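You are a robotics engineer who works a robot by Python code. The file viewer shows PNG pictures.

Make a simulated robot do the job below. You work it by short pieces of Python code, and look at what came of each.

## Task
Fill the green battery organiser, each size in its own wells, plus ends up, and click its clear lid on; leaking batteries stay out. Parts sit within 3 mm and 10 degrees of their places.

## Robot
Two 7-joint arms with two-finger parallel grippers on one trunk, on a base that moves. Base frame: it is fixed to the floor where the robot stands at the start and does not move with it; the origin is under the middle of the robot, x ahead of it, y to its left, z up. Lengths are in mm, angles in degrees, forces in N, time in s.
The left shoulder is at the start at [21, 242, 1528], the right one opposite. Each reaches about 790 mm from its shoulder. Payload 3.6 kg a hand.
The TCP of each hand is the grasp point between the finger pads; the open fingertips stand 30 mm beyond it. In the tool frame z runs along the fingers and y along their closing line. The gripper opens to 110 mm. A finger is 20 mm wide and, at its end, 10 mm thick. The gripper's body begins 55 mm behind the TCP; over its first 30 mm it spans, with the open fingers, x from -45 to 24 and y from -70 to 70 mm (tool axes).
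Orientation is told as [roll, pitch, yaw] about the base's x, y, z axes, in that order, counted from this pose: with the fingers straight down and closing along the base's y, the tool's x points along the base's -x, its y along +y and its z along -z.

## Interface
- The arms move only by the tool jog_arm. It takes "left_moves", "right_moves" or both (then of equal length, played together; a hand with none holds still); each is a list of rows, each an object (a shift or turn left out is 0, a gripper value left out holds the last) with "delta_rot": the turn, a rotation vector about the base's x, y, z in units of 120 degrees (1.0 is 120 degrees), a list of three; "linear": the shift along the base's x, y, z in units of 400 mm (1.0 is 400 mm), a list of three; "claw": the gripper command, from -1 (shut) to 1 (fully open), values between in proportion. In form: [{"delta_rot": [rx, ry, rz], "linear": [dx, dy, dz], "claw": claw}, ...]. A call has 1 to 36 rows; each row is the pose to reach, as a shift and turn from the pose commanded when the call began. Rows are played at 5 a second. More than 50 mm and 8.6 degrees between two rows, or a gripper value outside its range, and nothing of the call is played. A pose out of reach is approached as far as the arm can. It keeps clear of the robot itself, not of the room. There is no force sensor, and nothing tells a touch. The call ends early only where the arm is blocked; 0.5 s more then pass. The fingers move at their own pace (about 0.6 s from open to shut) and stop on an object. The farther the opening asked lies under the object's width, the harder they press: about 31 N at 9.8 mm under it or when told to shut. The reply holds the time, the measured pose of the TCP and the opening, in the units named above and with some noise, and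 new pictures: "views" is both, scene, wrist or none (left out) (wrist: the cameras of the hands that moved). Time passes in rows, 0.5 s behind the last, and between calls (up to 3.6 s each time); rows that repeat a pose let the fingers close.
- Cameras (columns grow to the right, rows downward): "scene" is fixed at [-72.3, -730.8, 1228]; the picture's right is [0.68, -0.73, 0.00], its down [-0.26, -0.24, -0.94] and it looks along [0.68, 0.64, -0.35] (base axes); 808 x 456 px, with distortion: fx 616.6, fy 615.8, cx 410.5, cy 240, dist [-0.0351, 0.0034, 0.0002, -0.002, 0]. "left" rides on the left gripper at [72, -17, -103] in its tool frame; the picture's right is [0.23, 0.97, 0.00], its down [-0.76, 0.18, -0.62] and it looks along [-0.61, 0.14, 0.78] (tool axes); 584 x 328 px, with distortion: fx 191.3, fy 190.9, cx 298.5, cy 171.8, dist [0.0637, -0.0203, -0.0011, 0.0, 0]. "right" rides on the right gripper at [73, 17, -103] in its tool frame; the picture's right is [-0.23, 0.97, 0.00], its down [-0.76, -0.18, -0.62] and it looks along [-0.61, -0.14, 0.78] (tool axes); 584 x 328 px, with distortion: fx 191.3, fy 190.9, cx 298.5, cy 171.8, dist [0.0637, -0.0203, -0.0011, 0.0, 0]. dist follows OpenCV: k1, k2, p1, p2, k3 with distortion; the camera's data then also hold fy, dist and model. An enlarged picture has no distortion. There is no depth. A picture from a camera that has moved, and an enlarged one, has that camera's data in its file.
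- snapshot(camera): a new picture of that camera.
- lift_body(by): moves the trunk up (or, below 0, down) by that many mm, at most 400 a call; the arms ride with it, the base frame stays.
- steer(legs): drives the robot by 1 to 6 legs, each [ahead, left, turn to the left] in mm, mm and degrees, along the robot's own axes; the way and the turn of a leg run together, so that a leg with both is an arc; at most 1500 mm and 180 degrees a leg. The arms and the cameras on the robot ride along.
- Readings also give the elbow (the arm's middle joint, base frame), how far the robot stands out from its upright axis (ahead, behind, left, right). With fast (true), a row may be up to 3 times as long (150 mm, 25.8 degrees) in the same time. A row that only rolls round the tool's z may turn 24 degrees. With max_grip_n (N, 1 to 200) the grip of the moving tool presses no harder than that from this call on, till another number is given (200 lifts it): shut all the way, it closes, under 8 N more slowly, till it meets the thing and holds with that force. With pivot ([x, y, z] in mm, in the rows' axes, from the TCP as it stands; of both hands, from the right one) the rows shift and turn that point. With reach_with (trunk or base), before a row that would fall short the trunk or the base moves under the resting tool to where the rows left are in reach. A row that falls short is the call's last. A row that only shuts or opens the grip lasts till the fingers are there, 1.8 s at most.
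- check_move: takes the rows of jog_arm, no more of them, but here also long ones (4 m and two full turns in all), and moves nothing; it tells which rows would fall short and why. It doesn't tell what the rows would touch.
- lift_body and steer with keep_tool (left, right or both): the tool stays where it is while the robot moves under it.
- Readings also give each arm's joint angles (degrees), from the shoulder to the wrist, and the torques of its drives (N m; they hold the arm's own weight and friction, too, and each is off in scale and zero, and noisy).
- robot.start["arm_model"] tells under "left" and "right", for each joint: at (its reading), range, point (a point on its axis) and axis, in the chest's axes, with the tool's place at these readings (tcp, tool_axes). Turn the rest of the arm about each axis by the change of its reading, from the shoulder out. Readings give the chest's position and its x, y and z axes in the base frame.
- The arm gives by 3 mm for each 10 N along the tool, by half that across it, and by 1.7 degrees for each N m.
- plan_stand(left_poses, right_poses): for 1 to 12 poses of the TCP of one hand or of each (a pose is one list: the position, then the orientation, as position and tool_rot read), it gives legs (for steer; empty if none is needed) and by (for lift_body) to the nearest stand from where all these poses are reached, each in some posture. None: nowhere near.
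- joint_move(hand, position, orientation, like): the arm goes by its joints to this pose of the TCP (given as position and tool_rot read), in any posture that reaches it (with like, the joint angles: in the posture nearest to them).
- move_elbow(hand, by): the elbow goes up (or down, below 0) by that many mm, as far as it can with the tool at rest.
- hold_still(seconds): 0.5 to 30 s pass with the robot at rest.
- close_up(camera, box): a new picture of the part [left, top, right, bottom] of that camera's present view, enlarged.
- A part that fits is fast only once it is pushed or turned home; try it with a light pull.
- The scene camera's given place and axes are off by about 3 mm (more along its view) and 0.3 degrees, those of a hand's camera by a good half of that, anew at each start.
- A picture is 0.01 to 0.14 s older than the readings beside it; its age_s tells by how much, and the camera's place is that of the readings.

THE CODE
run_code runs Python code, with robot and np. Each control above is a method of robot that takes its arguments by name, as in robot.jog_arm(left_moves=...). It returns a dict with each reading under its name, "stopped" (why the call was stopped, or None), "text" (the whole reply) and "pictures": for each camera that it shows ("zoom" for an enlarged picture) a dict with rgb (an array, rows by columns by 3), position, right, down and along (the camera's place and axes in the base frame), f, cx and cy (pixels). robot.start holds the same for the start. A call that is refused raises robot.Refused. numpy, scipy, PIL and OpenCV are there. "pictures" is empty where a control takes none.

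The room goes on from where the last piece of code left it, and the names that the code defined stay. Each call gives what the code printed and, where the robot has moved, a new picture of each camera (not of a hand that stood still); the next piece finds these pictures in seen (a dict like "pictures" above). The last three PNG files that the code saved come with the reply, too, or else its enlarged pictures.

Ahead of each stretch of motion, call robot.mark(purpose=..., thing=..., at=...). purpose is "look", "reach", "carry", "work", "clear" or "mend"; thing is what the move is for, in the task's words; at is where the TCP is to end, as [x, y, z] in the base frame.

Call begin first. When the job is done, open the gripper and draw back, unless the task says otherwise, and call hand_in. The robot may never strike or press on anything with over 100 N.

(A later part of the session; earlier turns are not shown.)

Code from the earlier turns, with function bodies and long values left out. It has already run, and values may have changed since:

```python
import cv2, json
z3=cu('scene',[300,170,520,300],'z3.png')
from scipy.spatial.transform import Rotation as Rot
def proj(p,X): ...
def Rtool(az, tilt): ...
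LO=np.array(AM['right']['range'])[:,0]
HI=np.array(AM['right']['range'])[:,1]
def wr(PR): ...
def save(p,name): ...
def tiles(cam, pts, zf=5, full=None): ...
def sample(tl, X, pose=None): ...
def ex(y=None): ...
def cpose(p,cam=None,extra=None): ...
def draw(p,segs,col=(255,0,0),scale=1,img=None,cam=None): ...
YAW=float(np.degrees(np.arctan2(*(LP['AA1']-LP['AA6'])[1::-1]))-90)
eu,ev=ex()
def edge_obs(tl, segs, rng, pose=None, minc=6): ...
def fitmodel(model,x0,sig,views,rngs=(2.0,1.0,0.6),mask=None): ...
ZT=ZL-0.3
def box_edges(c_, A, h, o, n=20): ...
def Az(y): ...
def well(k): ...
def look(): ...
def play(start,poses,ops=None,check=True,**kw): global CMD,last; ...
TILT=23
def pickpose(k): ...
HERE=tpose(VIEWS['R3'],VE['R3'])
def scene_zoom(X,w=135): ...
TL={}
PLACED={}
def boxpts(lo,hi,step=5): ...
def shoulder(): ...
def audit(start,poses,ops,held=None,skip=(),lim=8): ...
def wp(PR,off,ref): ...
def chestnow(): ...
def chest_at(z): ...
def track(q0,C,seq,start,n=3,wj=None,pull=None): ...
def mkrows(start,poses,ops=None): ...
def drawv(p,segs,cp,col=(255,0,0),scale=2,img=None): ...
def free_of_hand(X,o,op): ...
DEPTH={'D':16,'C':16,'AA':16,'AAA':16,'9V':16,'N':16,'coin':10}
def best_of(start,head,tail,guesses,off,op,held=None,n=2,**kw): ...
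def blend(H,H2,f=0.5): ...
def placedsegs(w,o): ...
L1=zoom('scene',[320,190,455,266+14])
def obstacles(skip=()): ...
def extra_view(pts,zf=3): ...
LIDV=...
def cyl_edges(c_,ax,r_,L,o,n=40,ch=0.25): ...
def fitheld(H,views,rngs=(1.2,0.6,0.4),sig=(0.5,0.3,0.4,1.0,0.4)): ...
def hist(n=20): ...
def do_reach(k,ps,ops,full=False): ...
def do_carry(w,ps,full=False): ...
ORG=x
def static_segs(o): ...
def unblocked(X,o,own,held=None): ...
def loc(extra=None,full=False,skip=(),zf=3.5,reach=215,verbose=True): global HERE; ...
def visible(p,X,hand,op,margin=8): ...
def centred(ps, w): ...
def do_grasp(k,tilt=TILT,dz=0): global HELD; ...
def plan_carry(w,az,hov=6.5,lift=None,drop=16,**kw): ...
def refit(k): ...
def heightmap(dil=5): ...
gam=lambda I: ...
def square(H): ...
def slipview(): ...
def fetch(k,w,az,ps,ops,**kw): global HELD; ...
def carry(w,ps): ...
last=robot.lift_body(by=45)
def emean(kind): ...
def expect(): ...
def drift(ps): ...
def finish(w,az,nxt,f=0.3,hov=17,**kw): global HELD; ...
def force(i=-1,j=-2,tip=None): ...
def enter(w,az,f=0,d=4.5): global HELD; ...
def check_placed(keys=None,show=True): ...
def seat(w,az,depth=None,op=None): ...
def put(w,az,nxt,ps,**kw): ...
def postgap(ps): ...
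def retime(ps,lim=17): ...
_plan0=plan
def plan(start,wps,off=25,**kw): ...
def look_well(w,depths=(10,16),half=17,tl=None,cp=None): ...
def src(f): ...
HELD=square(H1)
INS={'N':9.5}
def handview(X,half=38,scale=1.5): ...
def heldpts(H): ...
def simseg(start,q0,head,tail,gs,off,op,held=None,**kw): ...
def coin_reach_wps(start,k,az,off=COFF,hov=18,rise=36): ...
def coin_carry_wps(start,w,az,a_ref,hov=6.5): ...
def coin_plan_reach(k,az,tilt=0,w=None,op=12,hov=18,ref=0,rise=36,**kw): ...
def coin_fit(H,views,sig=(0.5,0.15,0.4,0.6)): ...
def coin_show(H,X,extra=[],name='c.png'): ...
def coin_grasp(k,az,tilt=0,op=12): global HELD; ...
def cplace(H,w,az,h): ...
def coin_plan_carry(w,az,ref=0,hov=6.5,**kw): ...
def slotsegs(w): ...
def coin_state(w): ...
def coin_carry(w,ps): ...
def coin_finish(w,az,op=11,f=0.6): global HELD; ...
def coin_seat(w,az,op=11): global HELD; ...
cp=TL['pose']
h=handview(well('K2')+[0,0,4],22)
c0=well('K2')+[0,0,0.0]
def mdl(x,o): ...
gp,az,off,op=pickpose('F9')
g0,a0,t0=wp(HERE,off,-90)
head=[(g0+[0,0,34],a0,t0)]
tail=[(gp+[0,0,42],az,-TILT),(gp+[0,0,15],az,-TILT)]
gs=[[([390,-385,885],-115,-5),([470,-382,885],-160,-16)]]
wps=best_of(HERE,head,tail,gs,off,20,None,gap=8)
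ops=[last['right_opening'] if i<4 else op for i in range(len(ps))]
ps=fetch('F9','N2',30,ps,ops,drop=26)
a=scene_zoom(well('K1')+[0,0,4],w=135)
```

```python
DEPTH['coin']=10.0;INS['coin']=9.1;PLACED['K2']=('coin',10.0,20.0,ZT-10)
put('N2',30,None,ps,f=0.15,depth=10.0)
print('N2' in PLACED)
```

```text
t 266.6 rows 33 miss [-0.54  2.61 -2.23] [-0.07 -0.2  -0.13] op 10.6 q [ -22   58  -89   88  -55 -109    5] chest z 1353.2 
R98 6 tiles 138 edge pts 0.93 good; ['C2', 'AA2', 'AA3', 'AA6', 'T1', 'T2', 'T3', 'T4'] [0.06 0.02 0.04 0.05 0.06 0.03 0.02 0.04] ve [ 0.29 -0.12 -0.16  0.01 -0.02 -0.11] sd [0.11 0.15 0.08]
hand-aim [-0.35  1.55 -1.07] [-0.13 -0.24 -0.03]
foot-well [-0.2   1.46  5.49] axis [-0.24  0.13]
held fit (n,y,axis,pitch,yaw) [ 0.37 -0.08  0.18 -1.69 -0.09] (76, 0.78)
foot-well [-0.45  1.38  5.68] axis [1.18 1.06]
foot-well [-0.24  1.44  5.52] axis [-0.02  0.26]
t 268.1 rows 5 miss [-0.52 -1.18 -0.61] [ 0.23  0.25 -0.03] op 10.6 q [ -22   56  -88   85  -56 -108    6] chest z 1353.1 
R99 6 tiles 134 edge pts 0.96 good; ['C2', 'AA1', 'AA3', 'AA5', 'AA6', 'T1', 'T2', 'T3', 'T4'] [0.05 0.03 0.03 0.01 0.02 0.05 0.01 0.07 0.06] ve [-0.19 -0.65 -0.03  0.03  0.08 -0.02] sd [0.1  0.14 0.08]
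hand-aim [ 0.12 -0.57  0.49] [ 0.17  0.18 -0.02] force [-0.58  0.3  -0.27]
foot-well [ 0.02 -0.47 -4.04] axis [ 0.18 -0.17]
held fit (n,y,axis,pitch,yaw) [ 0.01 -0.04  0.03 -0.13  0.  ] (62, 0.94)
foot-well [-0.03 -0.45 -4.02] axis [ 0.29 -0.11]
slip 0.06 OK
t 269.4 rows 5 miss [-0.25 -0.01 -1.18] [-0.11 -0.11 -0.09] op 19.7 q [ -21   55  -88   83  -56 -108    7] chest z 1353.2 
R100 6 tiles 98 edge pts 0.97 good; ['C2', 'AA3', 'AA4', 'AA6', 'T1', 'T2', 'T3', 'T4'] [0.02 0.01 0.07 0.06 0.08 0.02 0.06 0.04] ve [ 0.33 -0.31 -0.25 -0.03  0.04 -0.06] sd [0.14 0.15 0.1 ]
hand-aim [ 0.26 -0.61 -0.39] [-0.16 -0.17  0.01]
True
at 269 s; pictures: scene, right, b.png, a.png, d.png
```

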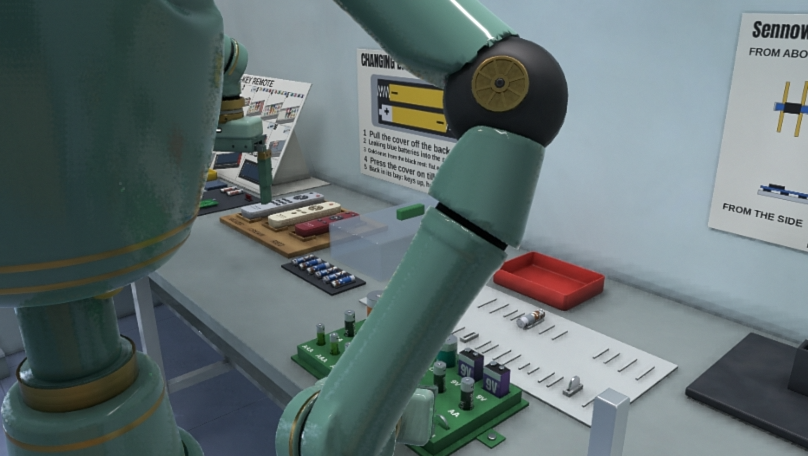

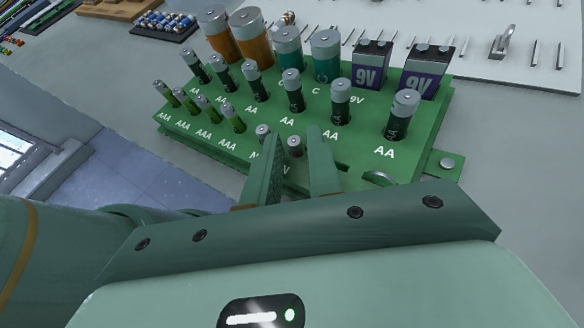

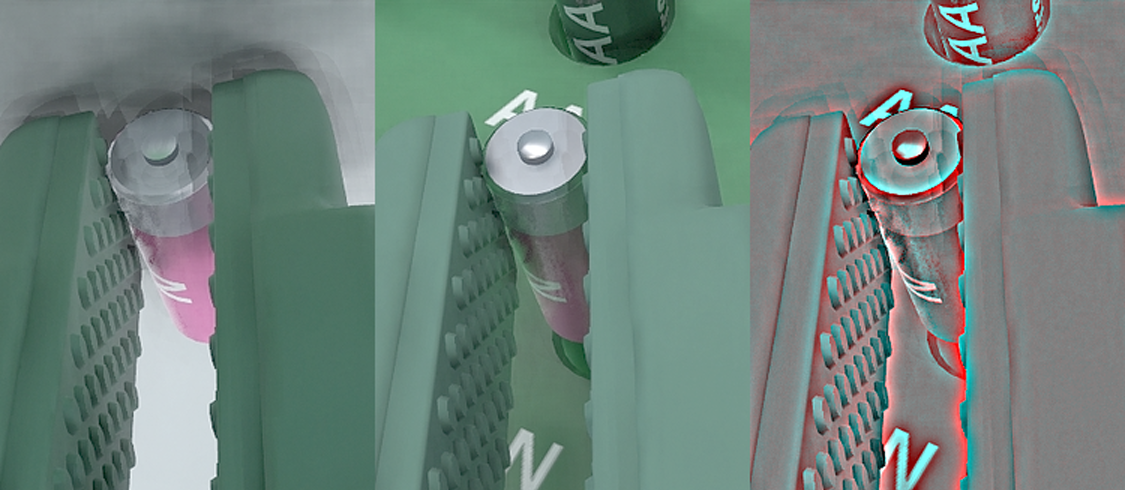

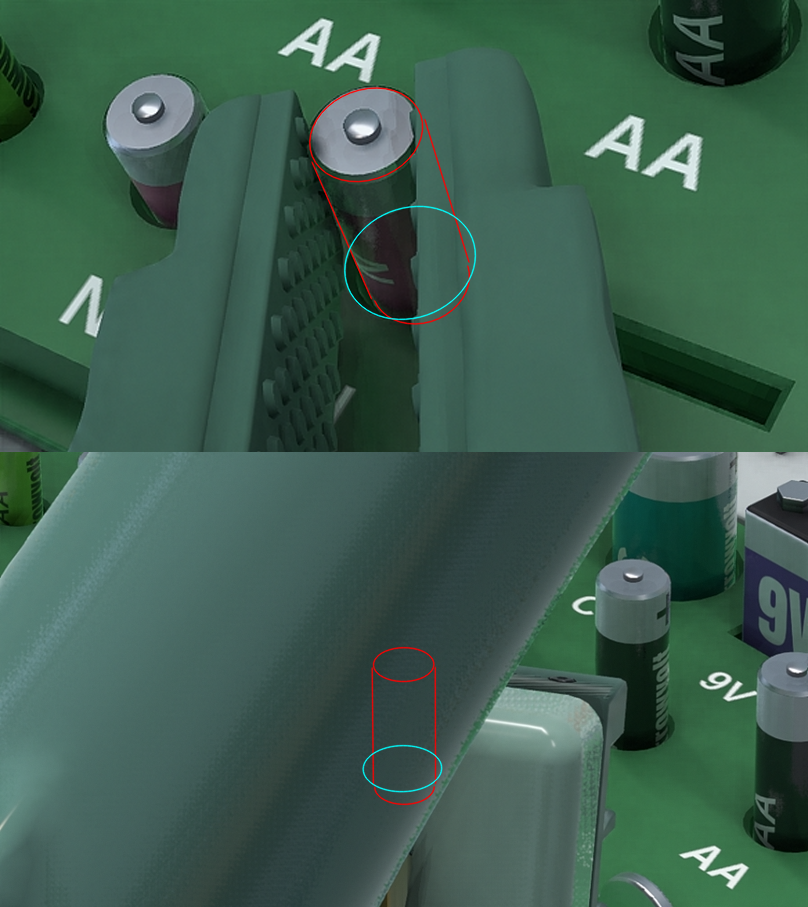

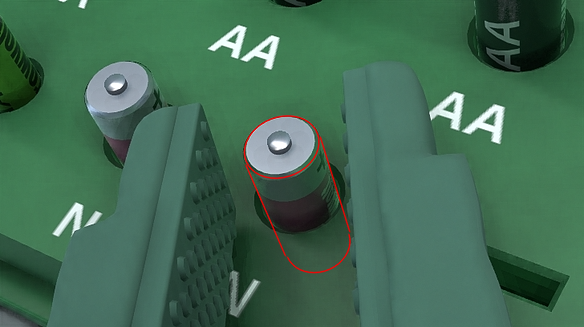

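```python
OPT={}
for t_ in(0,-10,-18):
    print('tilt',t_);OPT[t_]=coin_plan_reach('F11',YAW,t_,w='N2',gap=8);print('post',postgap(OPT[t_][0]))
```

```text
tilt 0
[30.2, 30.3, 30.4, 30.4] cost 30.2 {'parts': [13.0, 8.7, 2.3, 3.1, 0.2, 1.6, 1.6, 0.0], 'marg': [42, 51, 55, 10, 78, 53, 44], 'cam': 63, 'sp': 26, 'sw': 90, 'clear': 14.0, 'q': [0, 91, -70, 94, 85, -21, -128]} [[424, -291, 890, 22, 26], [470, -344, 870, 5, 4]]
rows 15 d 296 489 close: {('finger', 'org'): (5.8, 1), ('finger', 'N2'): (3.4, 1)}
every row is in reach
post 102
tilt -10
[28.1, 28.1, 28.1, 28.2] cost 28.1 {'parts': [14.6, 8.1, 2.4, 0.0, 0.1, 1.8, 1.3, 0.0], 'marg': [42, 50, 55, 10, 51, 53, 25], 'cam': 63, 'sp': 21, 'sw': 88, 'clear': 13.2, 'q': [0, 87, -63, 86, 112, -39, -146]} [[423, -316, 891, 18, 21], [425, -339, 886, 5, -5]]
rows 18 d 293 489 close: {('finger', 'org'): (5.7, 1), ('finger', 'N2'): (3.4, 1)}
every row is in reach
post 102
tilt -18
[28.4, 28.4, 28.5, 28.5] cost 28.4 {'parts': [14.6, 8.4, 2.2, 0.0, 0.1, 2.5, 0.8, 0.0], 'marg': [42, 49, 56, 11, 42, 53, 23], 'cam': 63, 'sp': 22, 'sw': 83, 'clear': 12.9, 'q': [-1, 83, -55, 78, 120, -56, -148]} [[447, -319, 899, 16, 25], [444, -339, 895, 5, -7]]
rows 18 d 294 502 close: {('finger', 'org'): (5.8, 1), ('finger', 'N2'): (3.4, 1)}
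every row is in reach
post 102
at 269 s; pictures: scene
```

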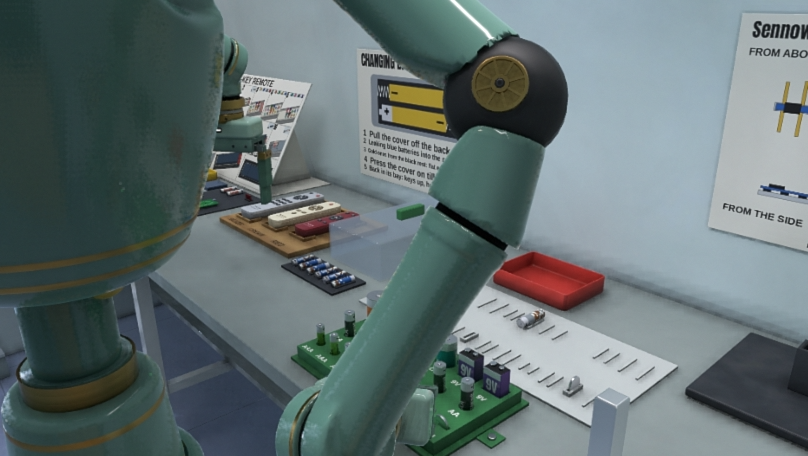

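```python
ps,ops=coin_plan_reach('F11',YAW,-6,w='N2',gap=8);assert postgap(ps)>60
do_reach('F11',ps,ops)
import shutil
refit('F11');assert np.abs(HERE[0]-ps[-1][0]).max()<3
coin_grasp('F11',YAW,-6)
```

```text
[27.8, 27.8, 27.9, 27.9] cost 27.8 {'parts': [14.0, 8.3, 2.3, 0.0, 0.2, 1.8, 1.5, 0.0], 'marg': [42, 50, 55, 11, 59, 53, 30], 'cam': 63, 'sp': 22, 'sw': 89, 'clear': 13.0, 'q': [0, 89, -66, 90, 104, -31, -142]} [[428, -308, 890, 20, 23], [447, -346, 880, 4, -3]]
rows 17 d 297 489 close: {('finger', 'org'): (5.7, 1), ('finger', 'N2'): (3.4, 1)}
every row is in reach
t 273.2 rows 17 miss [ 1.16  0.39 -0.59] [ 0.22 -0.08 -0.05] op 11.7 q [  -3   89  -62   89  105  -31 -143] chest z 1353.2 
R101 6 tiles 163 edge pts 0.94 good; [] [] ve [-0.47  0.74 -0.14 -0.07 -0.01 -0.02] sd [0.19 0.2  0.18]
hand-aim [-0.18  0.8  -0.17] [ 0.3  -0.05 -0.04]
refit F11 [-0.29  0.15] (127, 0.98)
t 274.8 rows 6 miss [ 0.03  0.59 -0.52] [-0.39 -0.09  0.12] op 2.3 q [  -3   85  -62   86  102  -33 -141] chest z 1353.2 
R102 6 tiles 149 edge pts 0.89 good; [] [] ve [-0.11  0.4  -0.52 -0.05 -0.   -0.  ] sd [0.19 0.19 0.18]
hand-aim [ 0.42  0.79 -0.09] [-0.43 -0.02  0.03]
in hand [-0.38  0.58 32.65]
coin fit (x,y,z,roll) [ 0.32  0.22 -0.03 -0.29] (20, 0.95)
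at 275 s; pictures: scene, right, c.png
```

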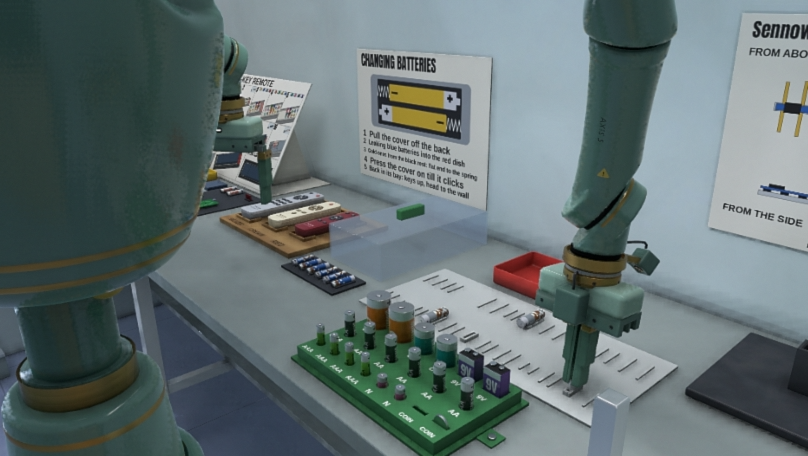

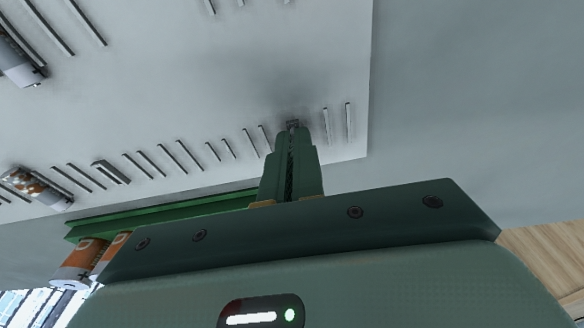

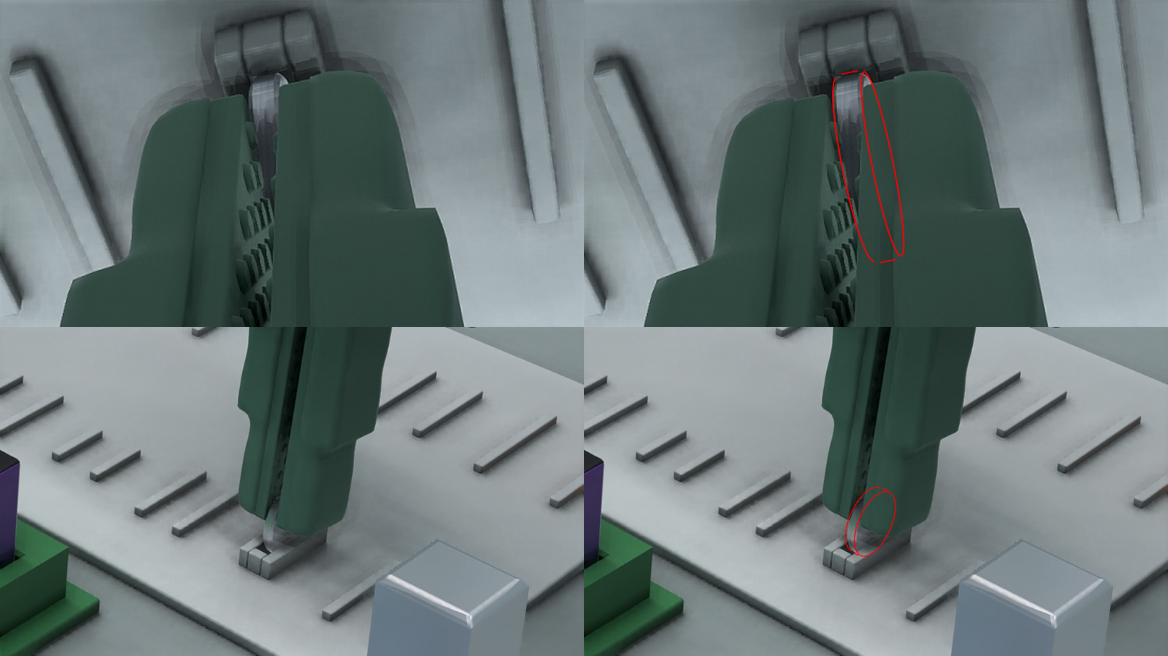

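```python
HELD['c']=HELD['c']+[0.15,0,0]
ps=coin_plan_carry('K1',YAW-90);print(postgap(ps));assert postgap(ps)>40
coin_carry('K1',ps)
```

```text
[24.9, 24.9] cost 24.9 {'parts': [12.9, 7.3, 1.7, 0.1, 0.0, 1.5, 1.6, 0.0], 'marg': [62, 48, 53, 13, 59, 119, 29], 'cam': 107, 'sp': 18, 'sw': 90, 'clear': 15.5, 'q': [6, 87, -94, 124, 12, -44, 47]} [[491, -373, 875, -38, -3], [389, -350, 889, -88, -2]]
rows 15 d 308 477 close: {('held', 'table'): (3.3, 1), ('held', 'org'): (6.5, 15)}
insertion: rows 2 d 332 346 close: {('finger', 'org'): (3.5, 2)}
every row is in reach
176
t 278.3 rows 15 miss [-0.21 -0.98 -1.38] [-0.21 -0.12  0.16] op 2.3 q [  9  86 -96 124  12 -44  47] chest z 1352.8 
R103 6 tiles 93 edge pts 0.87 good; ['V1', 'AA6', 'K1', 'K2'] [0.09 0.04 0.02 0.02] ve [-0.36  0.38  0.73 -0.01  0.04 -0.05] sd [0.16 0.17 0.16]
hand-aim [ 0.39  1.1  -1.33] [-0.15 -0.11  0.19]
coin foot - slot (u,v,z) [0.35 1.06 5.17] yaw,lean [0.19 0.12]
coin fit (x,y,z,roll) [-0.21 -0.   -0.32  0.17] (100, 0.95)
at 278 s; pictures: scene, right, c.png
```

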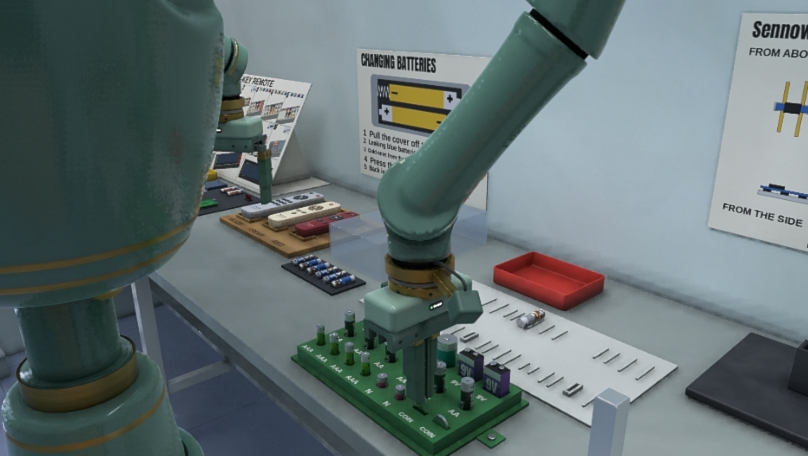

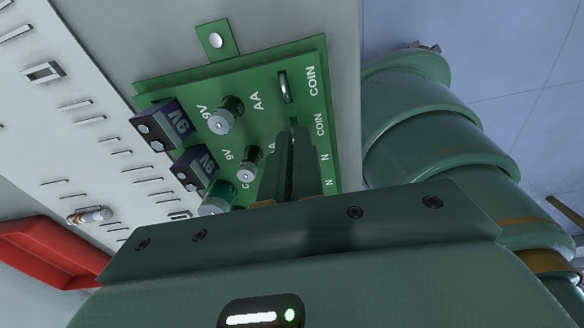

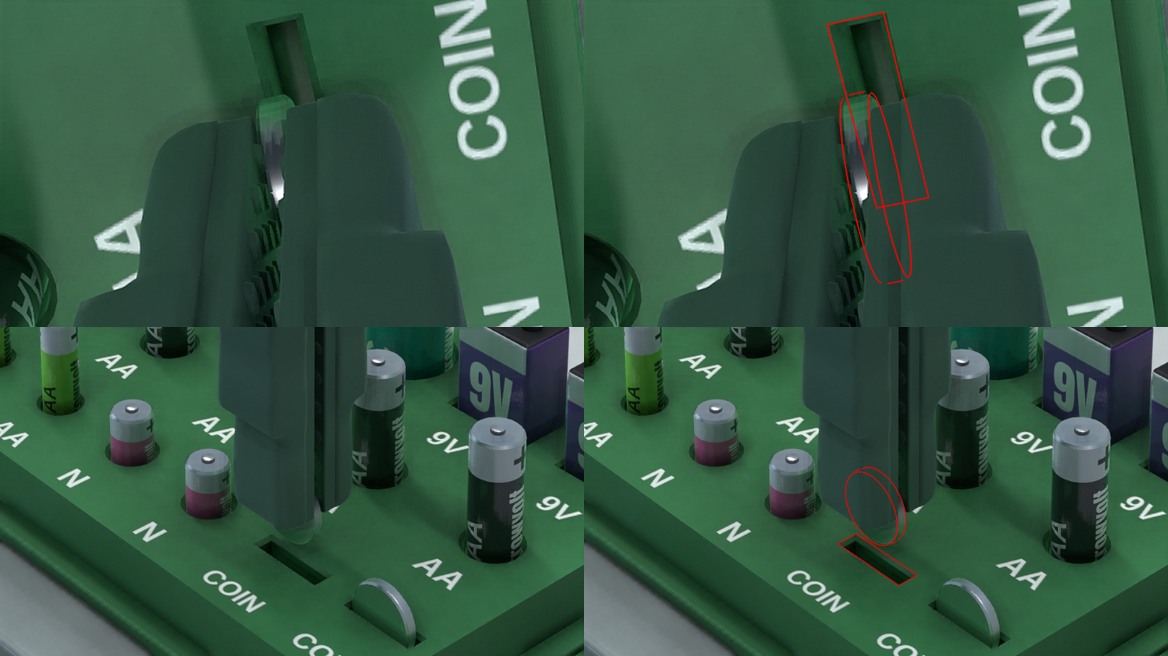

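```python
ok=coin_finish('K1',YAW-90);print(ok)
```

```text
t 279.7 rows 5 miss [ 1.1  -1.45 -0.8 ] [-0.25 -0.1  -0.25] op 2.3 q [  8  85 -96 122  11 -43  48] chest z 1352.7 
R104 6 tiles 85 edge pts 0.95 good; ['AA6', 'K2'] [0.05 0.08] ve [ 0.43  1.29 -1.07 -0.02 -0.01  0.  ] sd [0.16 0.17 0.2 ]
hand-aim [ 0.32 -0.01  0.58] [-0.16 -0.11 -0.28] force [-0.76  0.08  0.92]
coin foot - slot (u,v,z) [ 0.39 -0.07 -3.92] yaw,lean [-0.28  0.12]
coin fit (x,y,z,roll) [-0.12  0.05 -0.02 -0.03] (54, 0.96)
t 281.0 rows 5 miss [-0.71 -1.33 -1.52] [ 0.55 -0.15  0.2 ] op 11.1 q [  8  84 -96 121  10 -42  48] chest z 1352.7 
R105 5 tiles 65 edge pts 0.91 good; ['V1', 'AA6', 'K2'] [0.04 0.05 0.07] ve [-0.41  0.78  0.13 -0.02  0.01 -0.01] sd [0.15 0.17 0.18]
hand-aim [ 0.35 -0.24 -0.78]
True
at 281 s; pictures: scene, right, c.png, d.png
```

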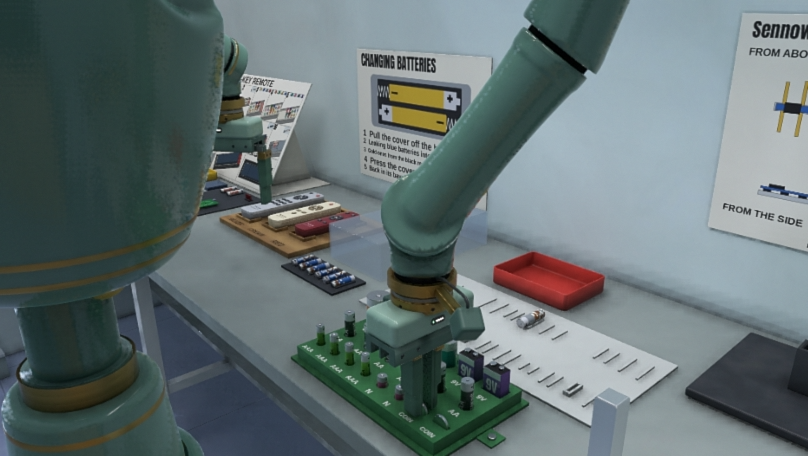

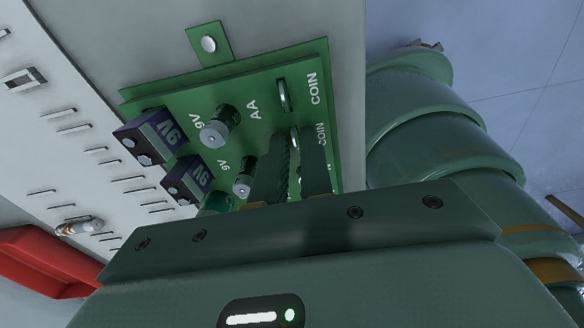

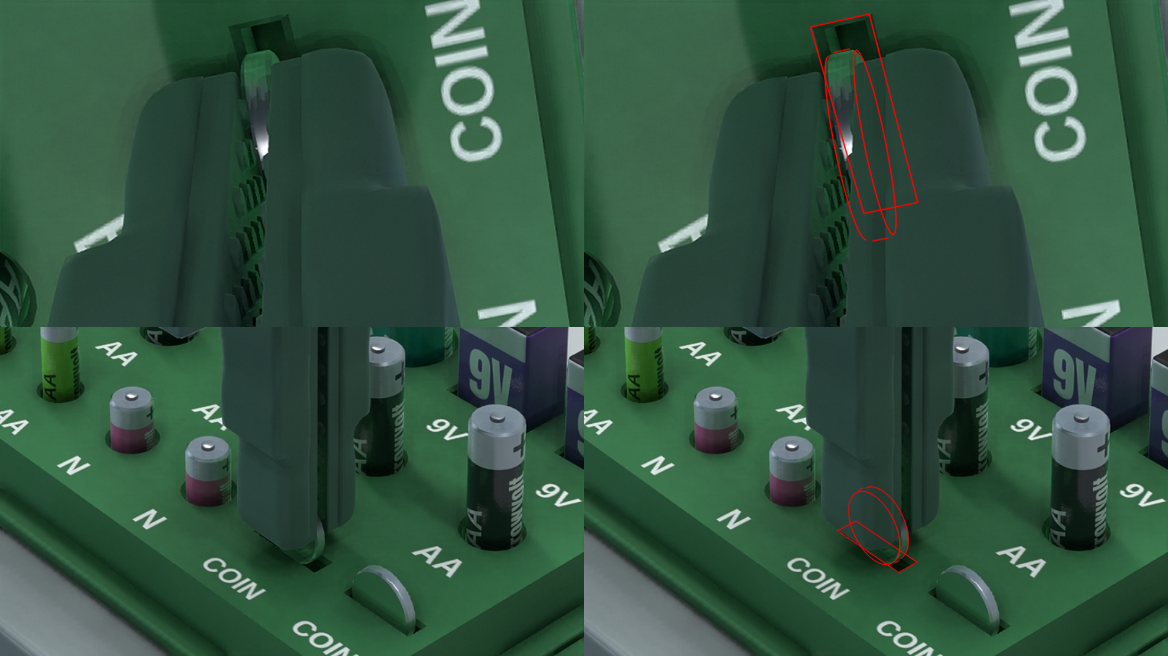

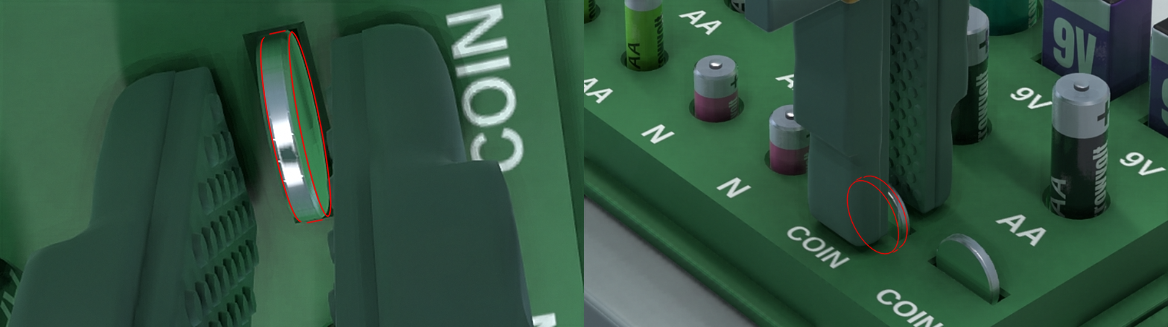

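```python
for tl,cp in LIDV: print(len(tl),cp['position'],[t['rgb'].shape for t in tl][:1])
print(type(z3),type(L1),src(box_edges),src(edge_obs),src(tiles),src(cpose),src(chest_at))
try: print(L1.keys())
except Exception as e: print(len(L1))
LC=np.array([727,15,800.3])
def lidsegs(c_,yaw,h=(132.5,73),H=66,o=None,hd=(25,6,20)):
    R=Az(yaw);return box_edges(c_+[0,0,H/2],R,np.array([h[0],h[1],H/2]),o)+box_edges(c_+[0,0,H+hd[2]/2],R,np.array([hd[0],hd[1],hd[2]/2]),o)
def best_tile(tl,cp,X):
    sc=[]
    for t in tl:
        uv=proj({**t,**cp},X)[0];h_,w_=t['rgb'].shape[:2];sc.append(np.abs((uv-[w_/2,h_/2])/[w_,h_]).max())
    return tl[int(np.argmin(sc))]
ims=[]
for tl,cp in LIDV:
    t=best_tile(tl,cp,LC+[0,0,76]);ims.append(np.hstack([t['rgb'],drawv(t,lidsegs(LC,YAW,o=cp['position']),cp,scale=1)]))
save(np.vstack(ims),'c.png')
save(np.vstack([z3['rgb'],draw(z3,lidsegs(LC,YAW,o=cpose(z3)['position']))]),'d.png')
```

```text
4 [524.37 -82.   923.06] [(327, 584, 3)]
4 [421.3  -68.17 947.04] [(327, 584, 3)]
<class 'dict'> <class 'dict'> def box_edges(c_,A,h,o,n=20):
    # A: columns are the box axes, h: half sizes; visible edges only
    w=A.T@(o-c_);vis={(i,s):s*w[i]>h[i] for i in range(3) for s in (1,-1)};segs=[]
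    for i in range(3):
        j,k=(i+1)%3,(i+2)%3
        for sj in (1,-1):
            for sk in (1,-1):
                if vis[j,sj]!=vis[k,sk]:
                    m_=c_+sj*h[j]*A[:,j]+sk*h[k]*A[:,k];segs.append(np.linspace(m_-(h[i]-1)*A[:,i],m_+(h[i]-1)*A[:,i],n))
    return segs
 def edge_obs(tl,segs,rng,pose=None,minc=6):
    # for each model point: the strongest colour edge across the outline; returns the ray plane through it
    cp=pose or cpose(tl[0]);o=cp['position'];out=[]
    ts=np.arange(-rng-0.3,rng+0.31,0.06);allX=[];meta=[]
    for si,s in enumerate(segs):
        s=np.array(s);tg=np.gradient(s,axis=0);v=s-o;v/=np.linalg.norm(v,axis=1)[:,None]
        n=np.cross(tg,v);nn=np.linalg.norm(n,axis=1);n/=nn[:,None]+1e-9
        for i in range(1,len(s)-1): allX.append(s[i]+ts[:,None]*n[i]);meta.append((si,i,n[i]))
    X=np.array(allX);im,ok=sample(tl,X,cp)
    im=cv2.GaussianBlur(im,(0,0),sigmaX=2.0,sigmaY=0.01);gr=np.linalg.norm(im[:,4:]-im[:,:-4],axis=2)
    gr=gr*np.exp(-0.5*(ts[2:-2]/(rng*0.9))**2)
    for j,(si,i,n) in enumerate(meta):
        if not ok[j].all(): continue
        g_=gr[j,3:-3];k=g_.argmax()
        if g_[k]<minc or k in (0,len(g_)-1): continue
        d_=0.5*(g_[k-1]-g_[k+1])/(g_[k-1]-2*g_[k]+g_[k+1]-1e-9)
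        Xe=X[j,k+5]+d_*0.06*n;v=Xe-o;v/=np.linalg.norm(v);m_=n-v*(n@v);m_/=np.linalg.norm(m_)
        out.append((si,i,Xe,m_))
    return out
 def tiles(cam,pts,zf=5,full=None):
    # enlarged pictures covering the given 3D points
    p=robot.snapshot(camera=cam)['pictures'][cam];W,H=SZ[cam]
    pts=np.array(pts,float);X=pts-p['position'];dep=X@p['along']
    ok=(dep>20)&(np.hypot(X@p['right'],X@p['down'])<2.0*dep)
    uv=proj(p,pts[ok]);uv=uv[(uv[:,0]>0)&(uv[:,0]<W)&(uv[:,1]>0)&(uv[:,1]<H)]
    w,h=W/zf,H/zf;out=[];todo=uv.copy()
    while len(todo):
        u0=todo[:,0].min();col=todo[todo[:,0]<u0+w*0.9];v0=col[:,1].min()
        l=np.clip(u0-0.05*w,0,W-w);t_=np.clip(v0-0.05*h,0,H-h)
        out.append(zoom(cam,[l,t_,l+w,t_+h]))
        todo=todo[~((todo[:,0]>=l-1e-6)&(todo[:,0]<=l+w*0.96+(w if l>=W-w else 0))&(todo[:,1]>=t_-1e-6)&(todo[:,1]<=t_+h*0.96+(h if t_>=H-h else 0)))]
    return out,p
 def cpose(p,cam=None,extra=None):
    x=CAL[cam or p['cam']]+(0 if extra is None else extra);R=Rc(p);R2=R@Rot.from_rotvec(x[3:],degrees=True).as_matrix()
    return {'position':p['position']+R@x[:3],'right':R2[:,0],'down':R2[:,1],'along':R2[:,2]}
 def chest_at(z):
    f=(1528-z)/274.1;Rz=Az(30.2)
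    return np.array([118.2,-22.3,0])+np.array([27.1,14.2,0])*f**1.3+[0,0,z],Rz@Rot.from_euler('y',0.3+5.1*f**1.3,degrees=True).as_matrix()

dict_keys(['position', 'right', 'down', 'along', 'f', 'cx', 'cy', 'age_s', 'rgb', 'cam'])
at 281 s; pictures: c.png, d.png
```

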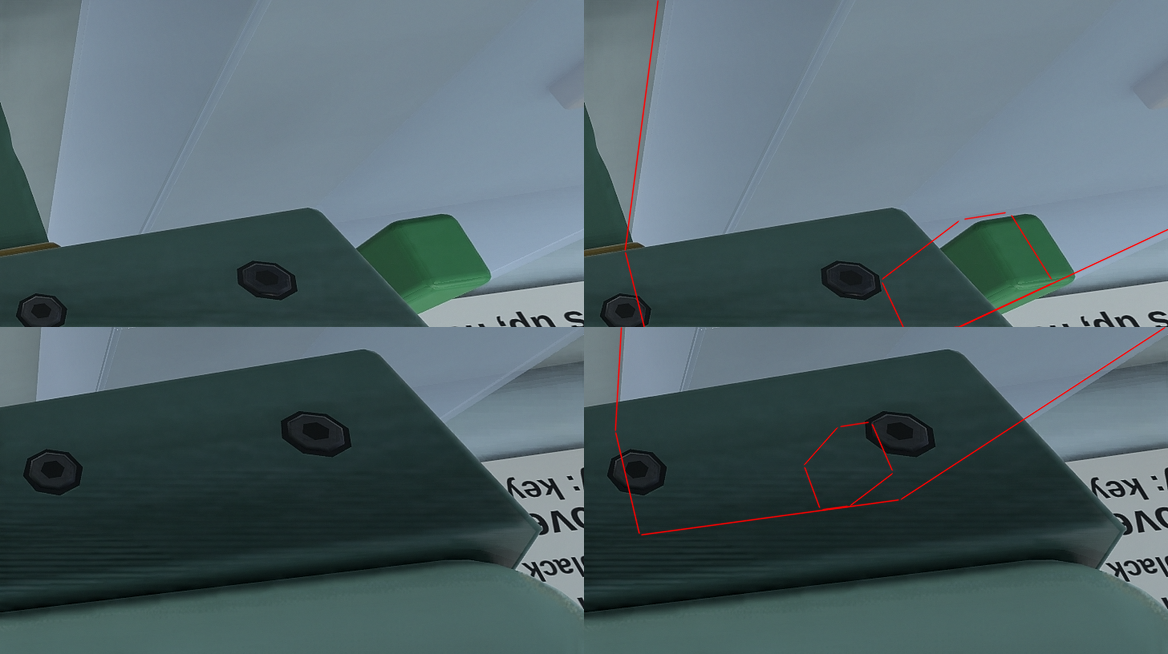

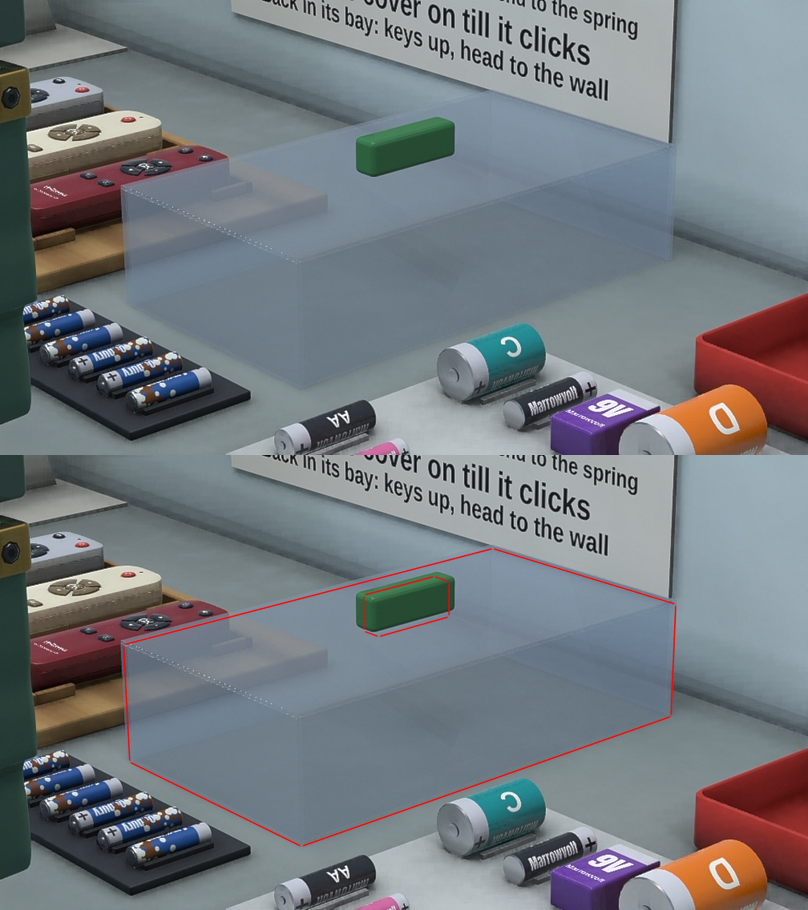

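```python
ZTAB=800.3
def lid_model(x,o,parts='bh'):
    c_=np.r_[x[:2],ZTAB];R=Az(x[2]);s=[]
    if 'b' in parts: s+=box_edges(c_+[0,0,x[5]/2],R,np.array([x[3],x[4],x[5]/2]),o,n=40)
    if 'h' in parts: s+=[q[3:-3] for q in box_edges(c_+[0,0,x[5]+x[8]/2],R,np.array([x[6],x[7],x[8]/2]),o,n=16)]
    return s
def notdark(X,o,tl):
    if tl[0].get('cam')=='scene': return True
    cp=[c_ for t_,c_ in LIDV if t_ is tl][0];v=X-o;n1=np.cross(v,[0,0,1]);n1/=np.linalg.norm(n1);n2=np.cross(v,n1);n2/=np.linalg.norm(n2)
    im,ok=sample(tl,np.array([[X+2*n1,X-2*n1,X+2*n2,X-2*n2]]),cp)
    return bool(ok.all() and not((im[0].max(1)<85)&(im[0,:,1]<im[0,:,2]*1.3)).any())
hz=scene_zoom(LC+[0,0,76],w=135)
x0=np.array([727,15,YAW,132.5,73,66,30,7,20.])
views=LIDV+[([z3],None)]
x,q=fitmodel(lambda x,o:lid_model(x,o,'b'),x0,[4,4,2,4,4,3,1,1,1],views,(4,2,1,0.7),mask=notdark);print(x,q)
x,q=fitmodel(lid_model,x,[2,2,1,2,2,2,3,2,3],views+[([hz],None)],(2.5,1.2,0.7),mask=notdark);print(x,q);LX=x
ims=[]
for tl,cp in LIDV:
    ims.append(np.vstack([np.hstack([drawv(t,lid_model(x,cp['position']),cp,scale=1) for t in tl[i:i+2]]) for i in(0,2)]))
save(np.vstack(ims),'c.png')
save(np.vstack([draw(hz,lid_model(x,cpose(hz)['position'])),draw(z3,lid_model(x,cpose(z3)['position']))]),'d.png')
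```

```text
[729.04  17.57  -5.65 133.91  73.66  66.71  30.     7.    20.  ] (197, 0.78)
[729.68  18.22  -5.64 133.54  74.34  66.64  29.13   6.96  19.89] (256, 0.82)
at 281 s; pictures: c.png, d.png
```

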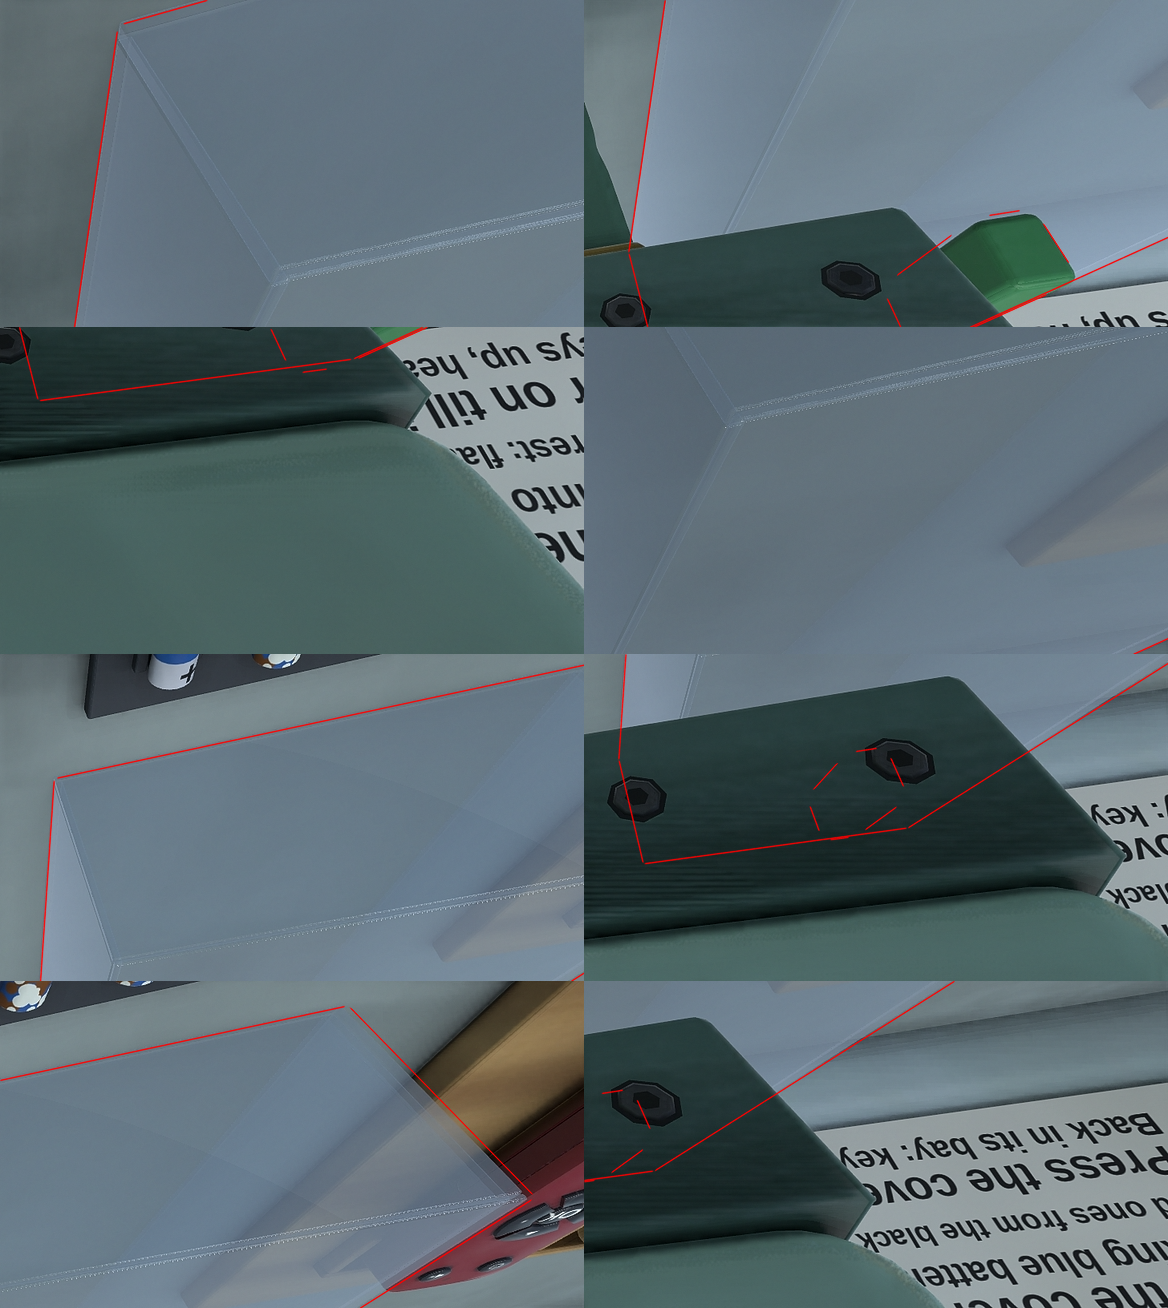

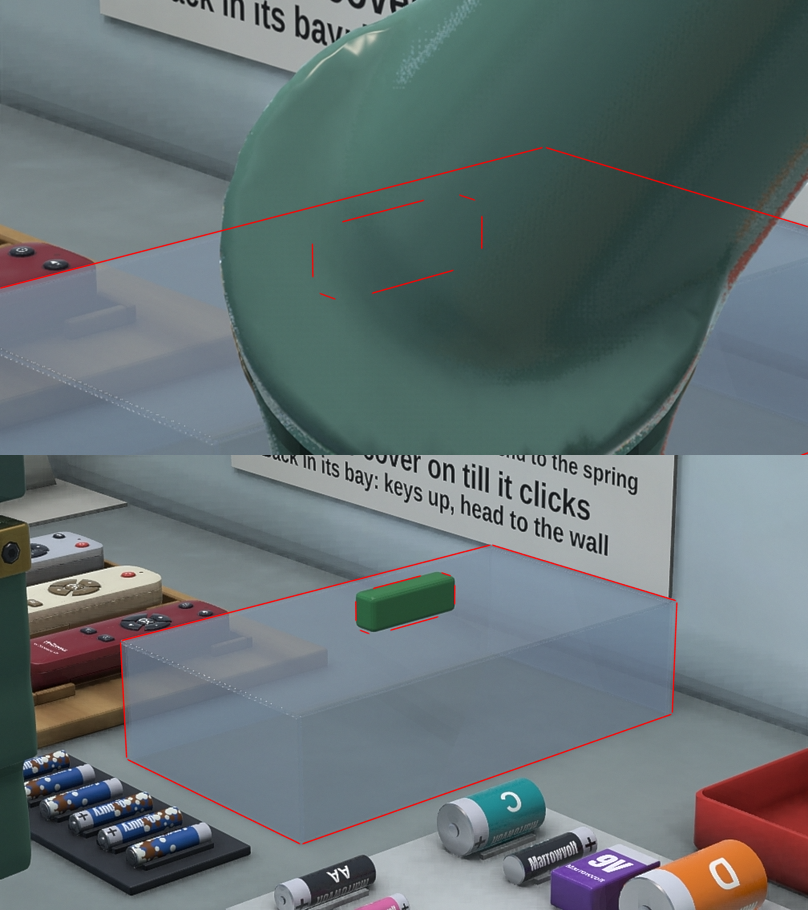

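```python
LID=dict(c=np.array([729.4,17.9,ZTAB]),yaw=-5.65,hx=133.5,hy=73.6,H=66.7,hl=29.5,hw=7.0,hh=19.0)
LOFF=22.0
def lid_grasp_pose(t,dx=0):
    zt=ZTAB+LID['H']+2.5+10*np.sin(np.radians(abs(t)))  # centre of the fingertips' edge
    R=Rtool(LID['yaw'],t);tip=np.r_[LID['c'][:2],zt]+ex(LID['yaw'])[0]*(dx+10*np.sin(np.radians(t)))
    return tip-30*R[:,2],R
def lid_held(PR,L=None):
    L=L or LID;P,R=PR;A=Az(L['yaw']);pts=L['c']+boxpts([-L['hx'],-L['hy'],0],[L['hx'],L['hy'],L['H']],5)@A.T
    loc_=(pts-L['c'])@A;pts=pts[(np.abs(loc_[:,0])>L['hx']-.1)|(np.abs(loc_[:,1])>L['hy']-.1)|(loc_[:,2]>L['H']-.1)]
    return dict(ty='lid',k='lid',c=R.T@(L['c']-P),A=R.T@A,pts=(pts-P)@R)
def lid_pose(H,c_,yaw,tu=0,tv=0):
    # hand pose that puts the lid's bottom centre at c_, its long axis at yaw; tu,tv: small tilts about eu, ev
    A=Rot.from_rotvec(eu*tu+ev*tv,degrees=True).as_matrix()@Az(yaw);R=A@H['A'].T;return np.array(c_)-R@H['c'],R
OC=np.array([ORG[0],ORG[1],ZT])
q0=last['right_joint angles'];C=chestnow();sh=shoulder()
for t,sgn in((0,-1),(15,1),(22,1),(26,1)):
    g=lid_grasp_pose(t);gp=g[0]+LOFF*g[1][:,2];g0,a0,t0=wp(HERE,LOFF,-90)
    wps=[(g0+[0,0,36],a0,t0),([440,-290,900],-80,t*.2),([620,-90,925],-30,t*.7),(gp+[0,0,42],LID['yaw'],t),(gp+[0,0,25],LID['yaw'],t)]
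    p1=_plan0(HERE,wps,LOFF);Q1=track(q0,C,p1+[g],HERE);H=lid_held(g)
    ze=877;end=lid_pose(H,np.r_[OC[:2],ze],ORG[2]+90*sgn);e=wp(end,LOFF,0);e2=wp(lid_pose(H,np.r_[OC[:2],806],ORG[2]+90*sgn),LOFF,0)
    wps=[(gp+[0,0,35],LID['yaw'],t),([660,-60,gp[2]+70],LID['yaw']+20*sgn,t),([500,-240,e[0][2]+3],LID['yaw']+72*sgn,t),e,e2]
    p2=_plan0(g,wps,LOFF);Q2=track(Q1[-1],C,p2,g)
    for nm,Q,p in(('reach',Q1,p1+[g]),('carry',Q2,p2)):
        d=[np.linalg.norm(wr(x)-sh) for x in p];print(t,nm,len(p),'d',int(min(d)),int(max(d)),'marg',np.minimum(Q-LO,HI-Q).min(0).astype(int),'q6max',int(Q[:,5].max()),'end',Q[-1].astype(int),'sp',int(np.abs(np.diff(Q,axis=0)).max()))
```

```text
0 reach 18 d 303 581 marg [74 44 50 13 71 70 71] q6max -42 end [  58   21  -68   42   87  -84 -100] sp 14
0 carry 18 d 245 576 marg [87 46 55  0 69 68 73] q6max -57 end [ 21  85 -91 132  39 -57  34] sp 14
15 reach 18 d 301 543 marg [74 51 50 12 84 66 89] q6max -42 end [ 54  28 -73  62  69 -80 -82] sp 14
15 carry 18 d 264 538 marg [94 43 40  4 89 76 16] q6max -28 end [  30   91 -106  128   14  -28 -142] sp 12
22 reach 18 d 299 530 marg [74 52 50 12 87 63 97] q6max -42 end [ 53  29 -76  67  61 -79 -74] sp 14
22 carry 18 d 277 525 marg [97 41 19  7 99 77 18] q6max -16 end [  49   93 -127  125   -5  -16 -131] sp 12
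26 reach 18 d 299 524 marg [ 74  53  50  12  89  60 101] q6max -42 end [ 53  30 -78  70  56 -79 -70] sp 14
26 carry 18 d 286 519 marg [ 96  40   0   9 104  78  22] q6max -9 end [  73   97 -147  123  -13  -10 -129] sp 13
at 281 s; pictures: none, as the robot has not moved
```

```python
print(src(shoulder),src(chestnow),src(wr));C0=chestnow();print(C0[0],chest_at(C0[0][2])[0])
shl=C0[1].T@(shoulder()-C0[0])
for dz in(40,60,80):
  C=chest_at(C0[0][2]+dz);sh=C[0]+C[1]@shl;st=(HERE[0]+[0,0,dz],HERE[1])
  qs=track(q0,C,[st],(C[0]+C[1]@C0[1].T@(HERE[0]-C0[0]),C[1]@C0[1].T@HERE[1]))[-1]
  for t,sgn in((0,-1),(8,-1),(15,-1),(8,1),(15,1)):
    g=lid_grasp_pose(t);gp=g[0]+LOFF*g[1][:,2];g0,a0,t0=wp(st,LOFF,-90)
    wps=[([440,-290,910],-80,t*.2),([620,-90,925],-30,t*.7),(gp+[0,0,42],LID['yaw'],t),(gp+[0,0,25],LID['yaw'],t)]
    p1=_plan0(st,wps,LOFF);Q1=track(qs,C,p1+[g],st);H=lid_held(g)
    ze=877;end=lid_pose(H,np.r_[OC[:2],ze],ORG[2]+90*sgn);e=wp(end,LOFF,0);e2=wp(lid_pose(H,np.r_[OC[:2],806],ORG[2]+90*sgn),LOFF,0)
    wps=[(gp+[0,0,35],LID['yaw'],t),([660,-60,gp[2]+70],LID['yaw']+20*sgn,t),([500,-240,e[0][2]+3],LID['yaw']+72*sgn,t),e,e2]
    p2=_plan0(g,wps,LOFF);Q2=track(Q1[-1],C,p2,g);Q=np.vstack([Q1,Q2]);d=[np.linalg.norm(wr(x)-sh) for x in p1+[g]+p2]
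    print(dz,t,sgn,'d',int(min(d)),int(max(d)),'marg',np.minimum(Q-LO,HI-Q).min(0).astype(int),'q6max',int(Q[:,5].max()),'pick',Q1[-1].astype(int),'end',Q[-1].astype(int),'sp',int(np.abs(np.diff(Q,axis=0)).max()))
```

```text
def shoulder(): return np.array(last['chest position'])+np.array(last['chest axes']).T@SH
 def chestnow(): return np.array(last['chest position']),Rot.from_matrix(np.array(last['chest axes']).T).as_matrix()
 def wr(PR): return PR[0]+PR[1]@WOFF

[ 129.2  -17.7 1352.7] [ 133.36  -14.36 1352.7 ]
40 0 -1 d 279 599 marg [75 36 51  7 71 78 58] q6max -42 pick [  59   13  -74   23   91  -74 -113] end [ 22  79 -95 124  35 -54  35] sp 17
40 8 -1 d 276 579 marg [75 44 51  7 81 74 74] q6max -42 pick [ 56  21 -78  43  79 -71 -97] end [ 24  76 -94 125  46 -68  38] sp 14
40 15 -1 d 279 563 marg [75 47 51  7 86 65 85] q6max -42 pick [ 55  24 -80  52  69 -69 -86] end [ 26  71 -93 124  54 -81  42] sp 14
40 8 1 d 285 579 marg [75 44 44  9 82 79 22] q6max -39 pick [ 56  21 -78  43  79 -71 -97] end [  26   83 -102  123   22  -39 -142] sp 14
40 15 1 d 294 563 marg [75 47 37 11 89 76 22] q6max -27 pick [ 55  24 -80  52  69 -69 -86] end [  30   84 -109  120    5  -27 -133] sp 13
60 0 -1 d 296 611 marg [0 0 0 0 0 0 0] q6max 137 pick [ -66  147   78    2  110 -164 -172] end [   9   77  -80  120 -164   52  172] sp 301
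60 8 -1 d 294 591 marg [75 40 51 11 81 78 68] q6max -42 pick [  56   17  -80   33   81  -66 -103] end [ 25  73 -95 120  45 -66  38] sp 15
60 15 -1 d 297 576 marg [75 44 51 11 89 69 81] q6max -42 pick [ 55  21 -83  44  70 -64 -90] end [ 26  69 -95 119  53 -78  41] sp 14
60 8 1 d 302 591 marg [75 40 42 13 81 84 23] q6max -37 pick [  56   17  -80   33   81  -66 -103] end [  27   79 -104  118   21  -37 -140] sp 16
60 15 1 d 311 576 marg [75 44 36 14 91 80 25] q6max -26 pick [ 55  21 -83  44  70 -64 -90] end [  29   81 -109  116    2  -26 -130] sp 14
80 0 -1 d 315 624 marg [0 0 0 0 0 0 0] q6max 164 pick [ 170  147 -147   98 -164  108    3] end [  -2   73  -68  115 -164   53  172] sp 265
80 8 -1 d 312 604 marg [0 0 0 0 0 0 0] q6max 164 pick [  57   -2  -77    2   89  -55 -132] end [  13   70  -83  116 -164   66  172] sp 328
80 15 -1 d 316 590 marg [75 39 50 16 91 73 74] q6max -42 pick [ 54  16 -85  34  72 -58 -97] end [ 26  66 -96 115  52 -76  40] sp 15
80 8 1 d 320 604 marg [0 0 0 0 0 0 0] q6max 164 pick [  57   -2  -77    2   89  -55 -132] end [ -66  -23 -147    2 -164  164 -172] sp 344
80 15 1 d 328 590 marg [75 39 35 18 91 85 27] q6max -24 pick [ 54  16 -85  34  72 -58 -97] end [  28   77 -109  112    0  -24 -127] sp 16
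at 281 s; pictures: none, as the robot has not moved
```

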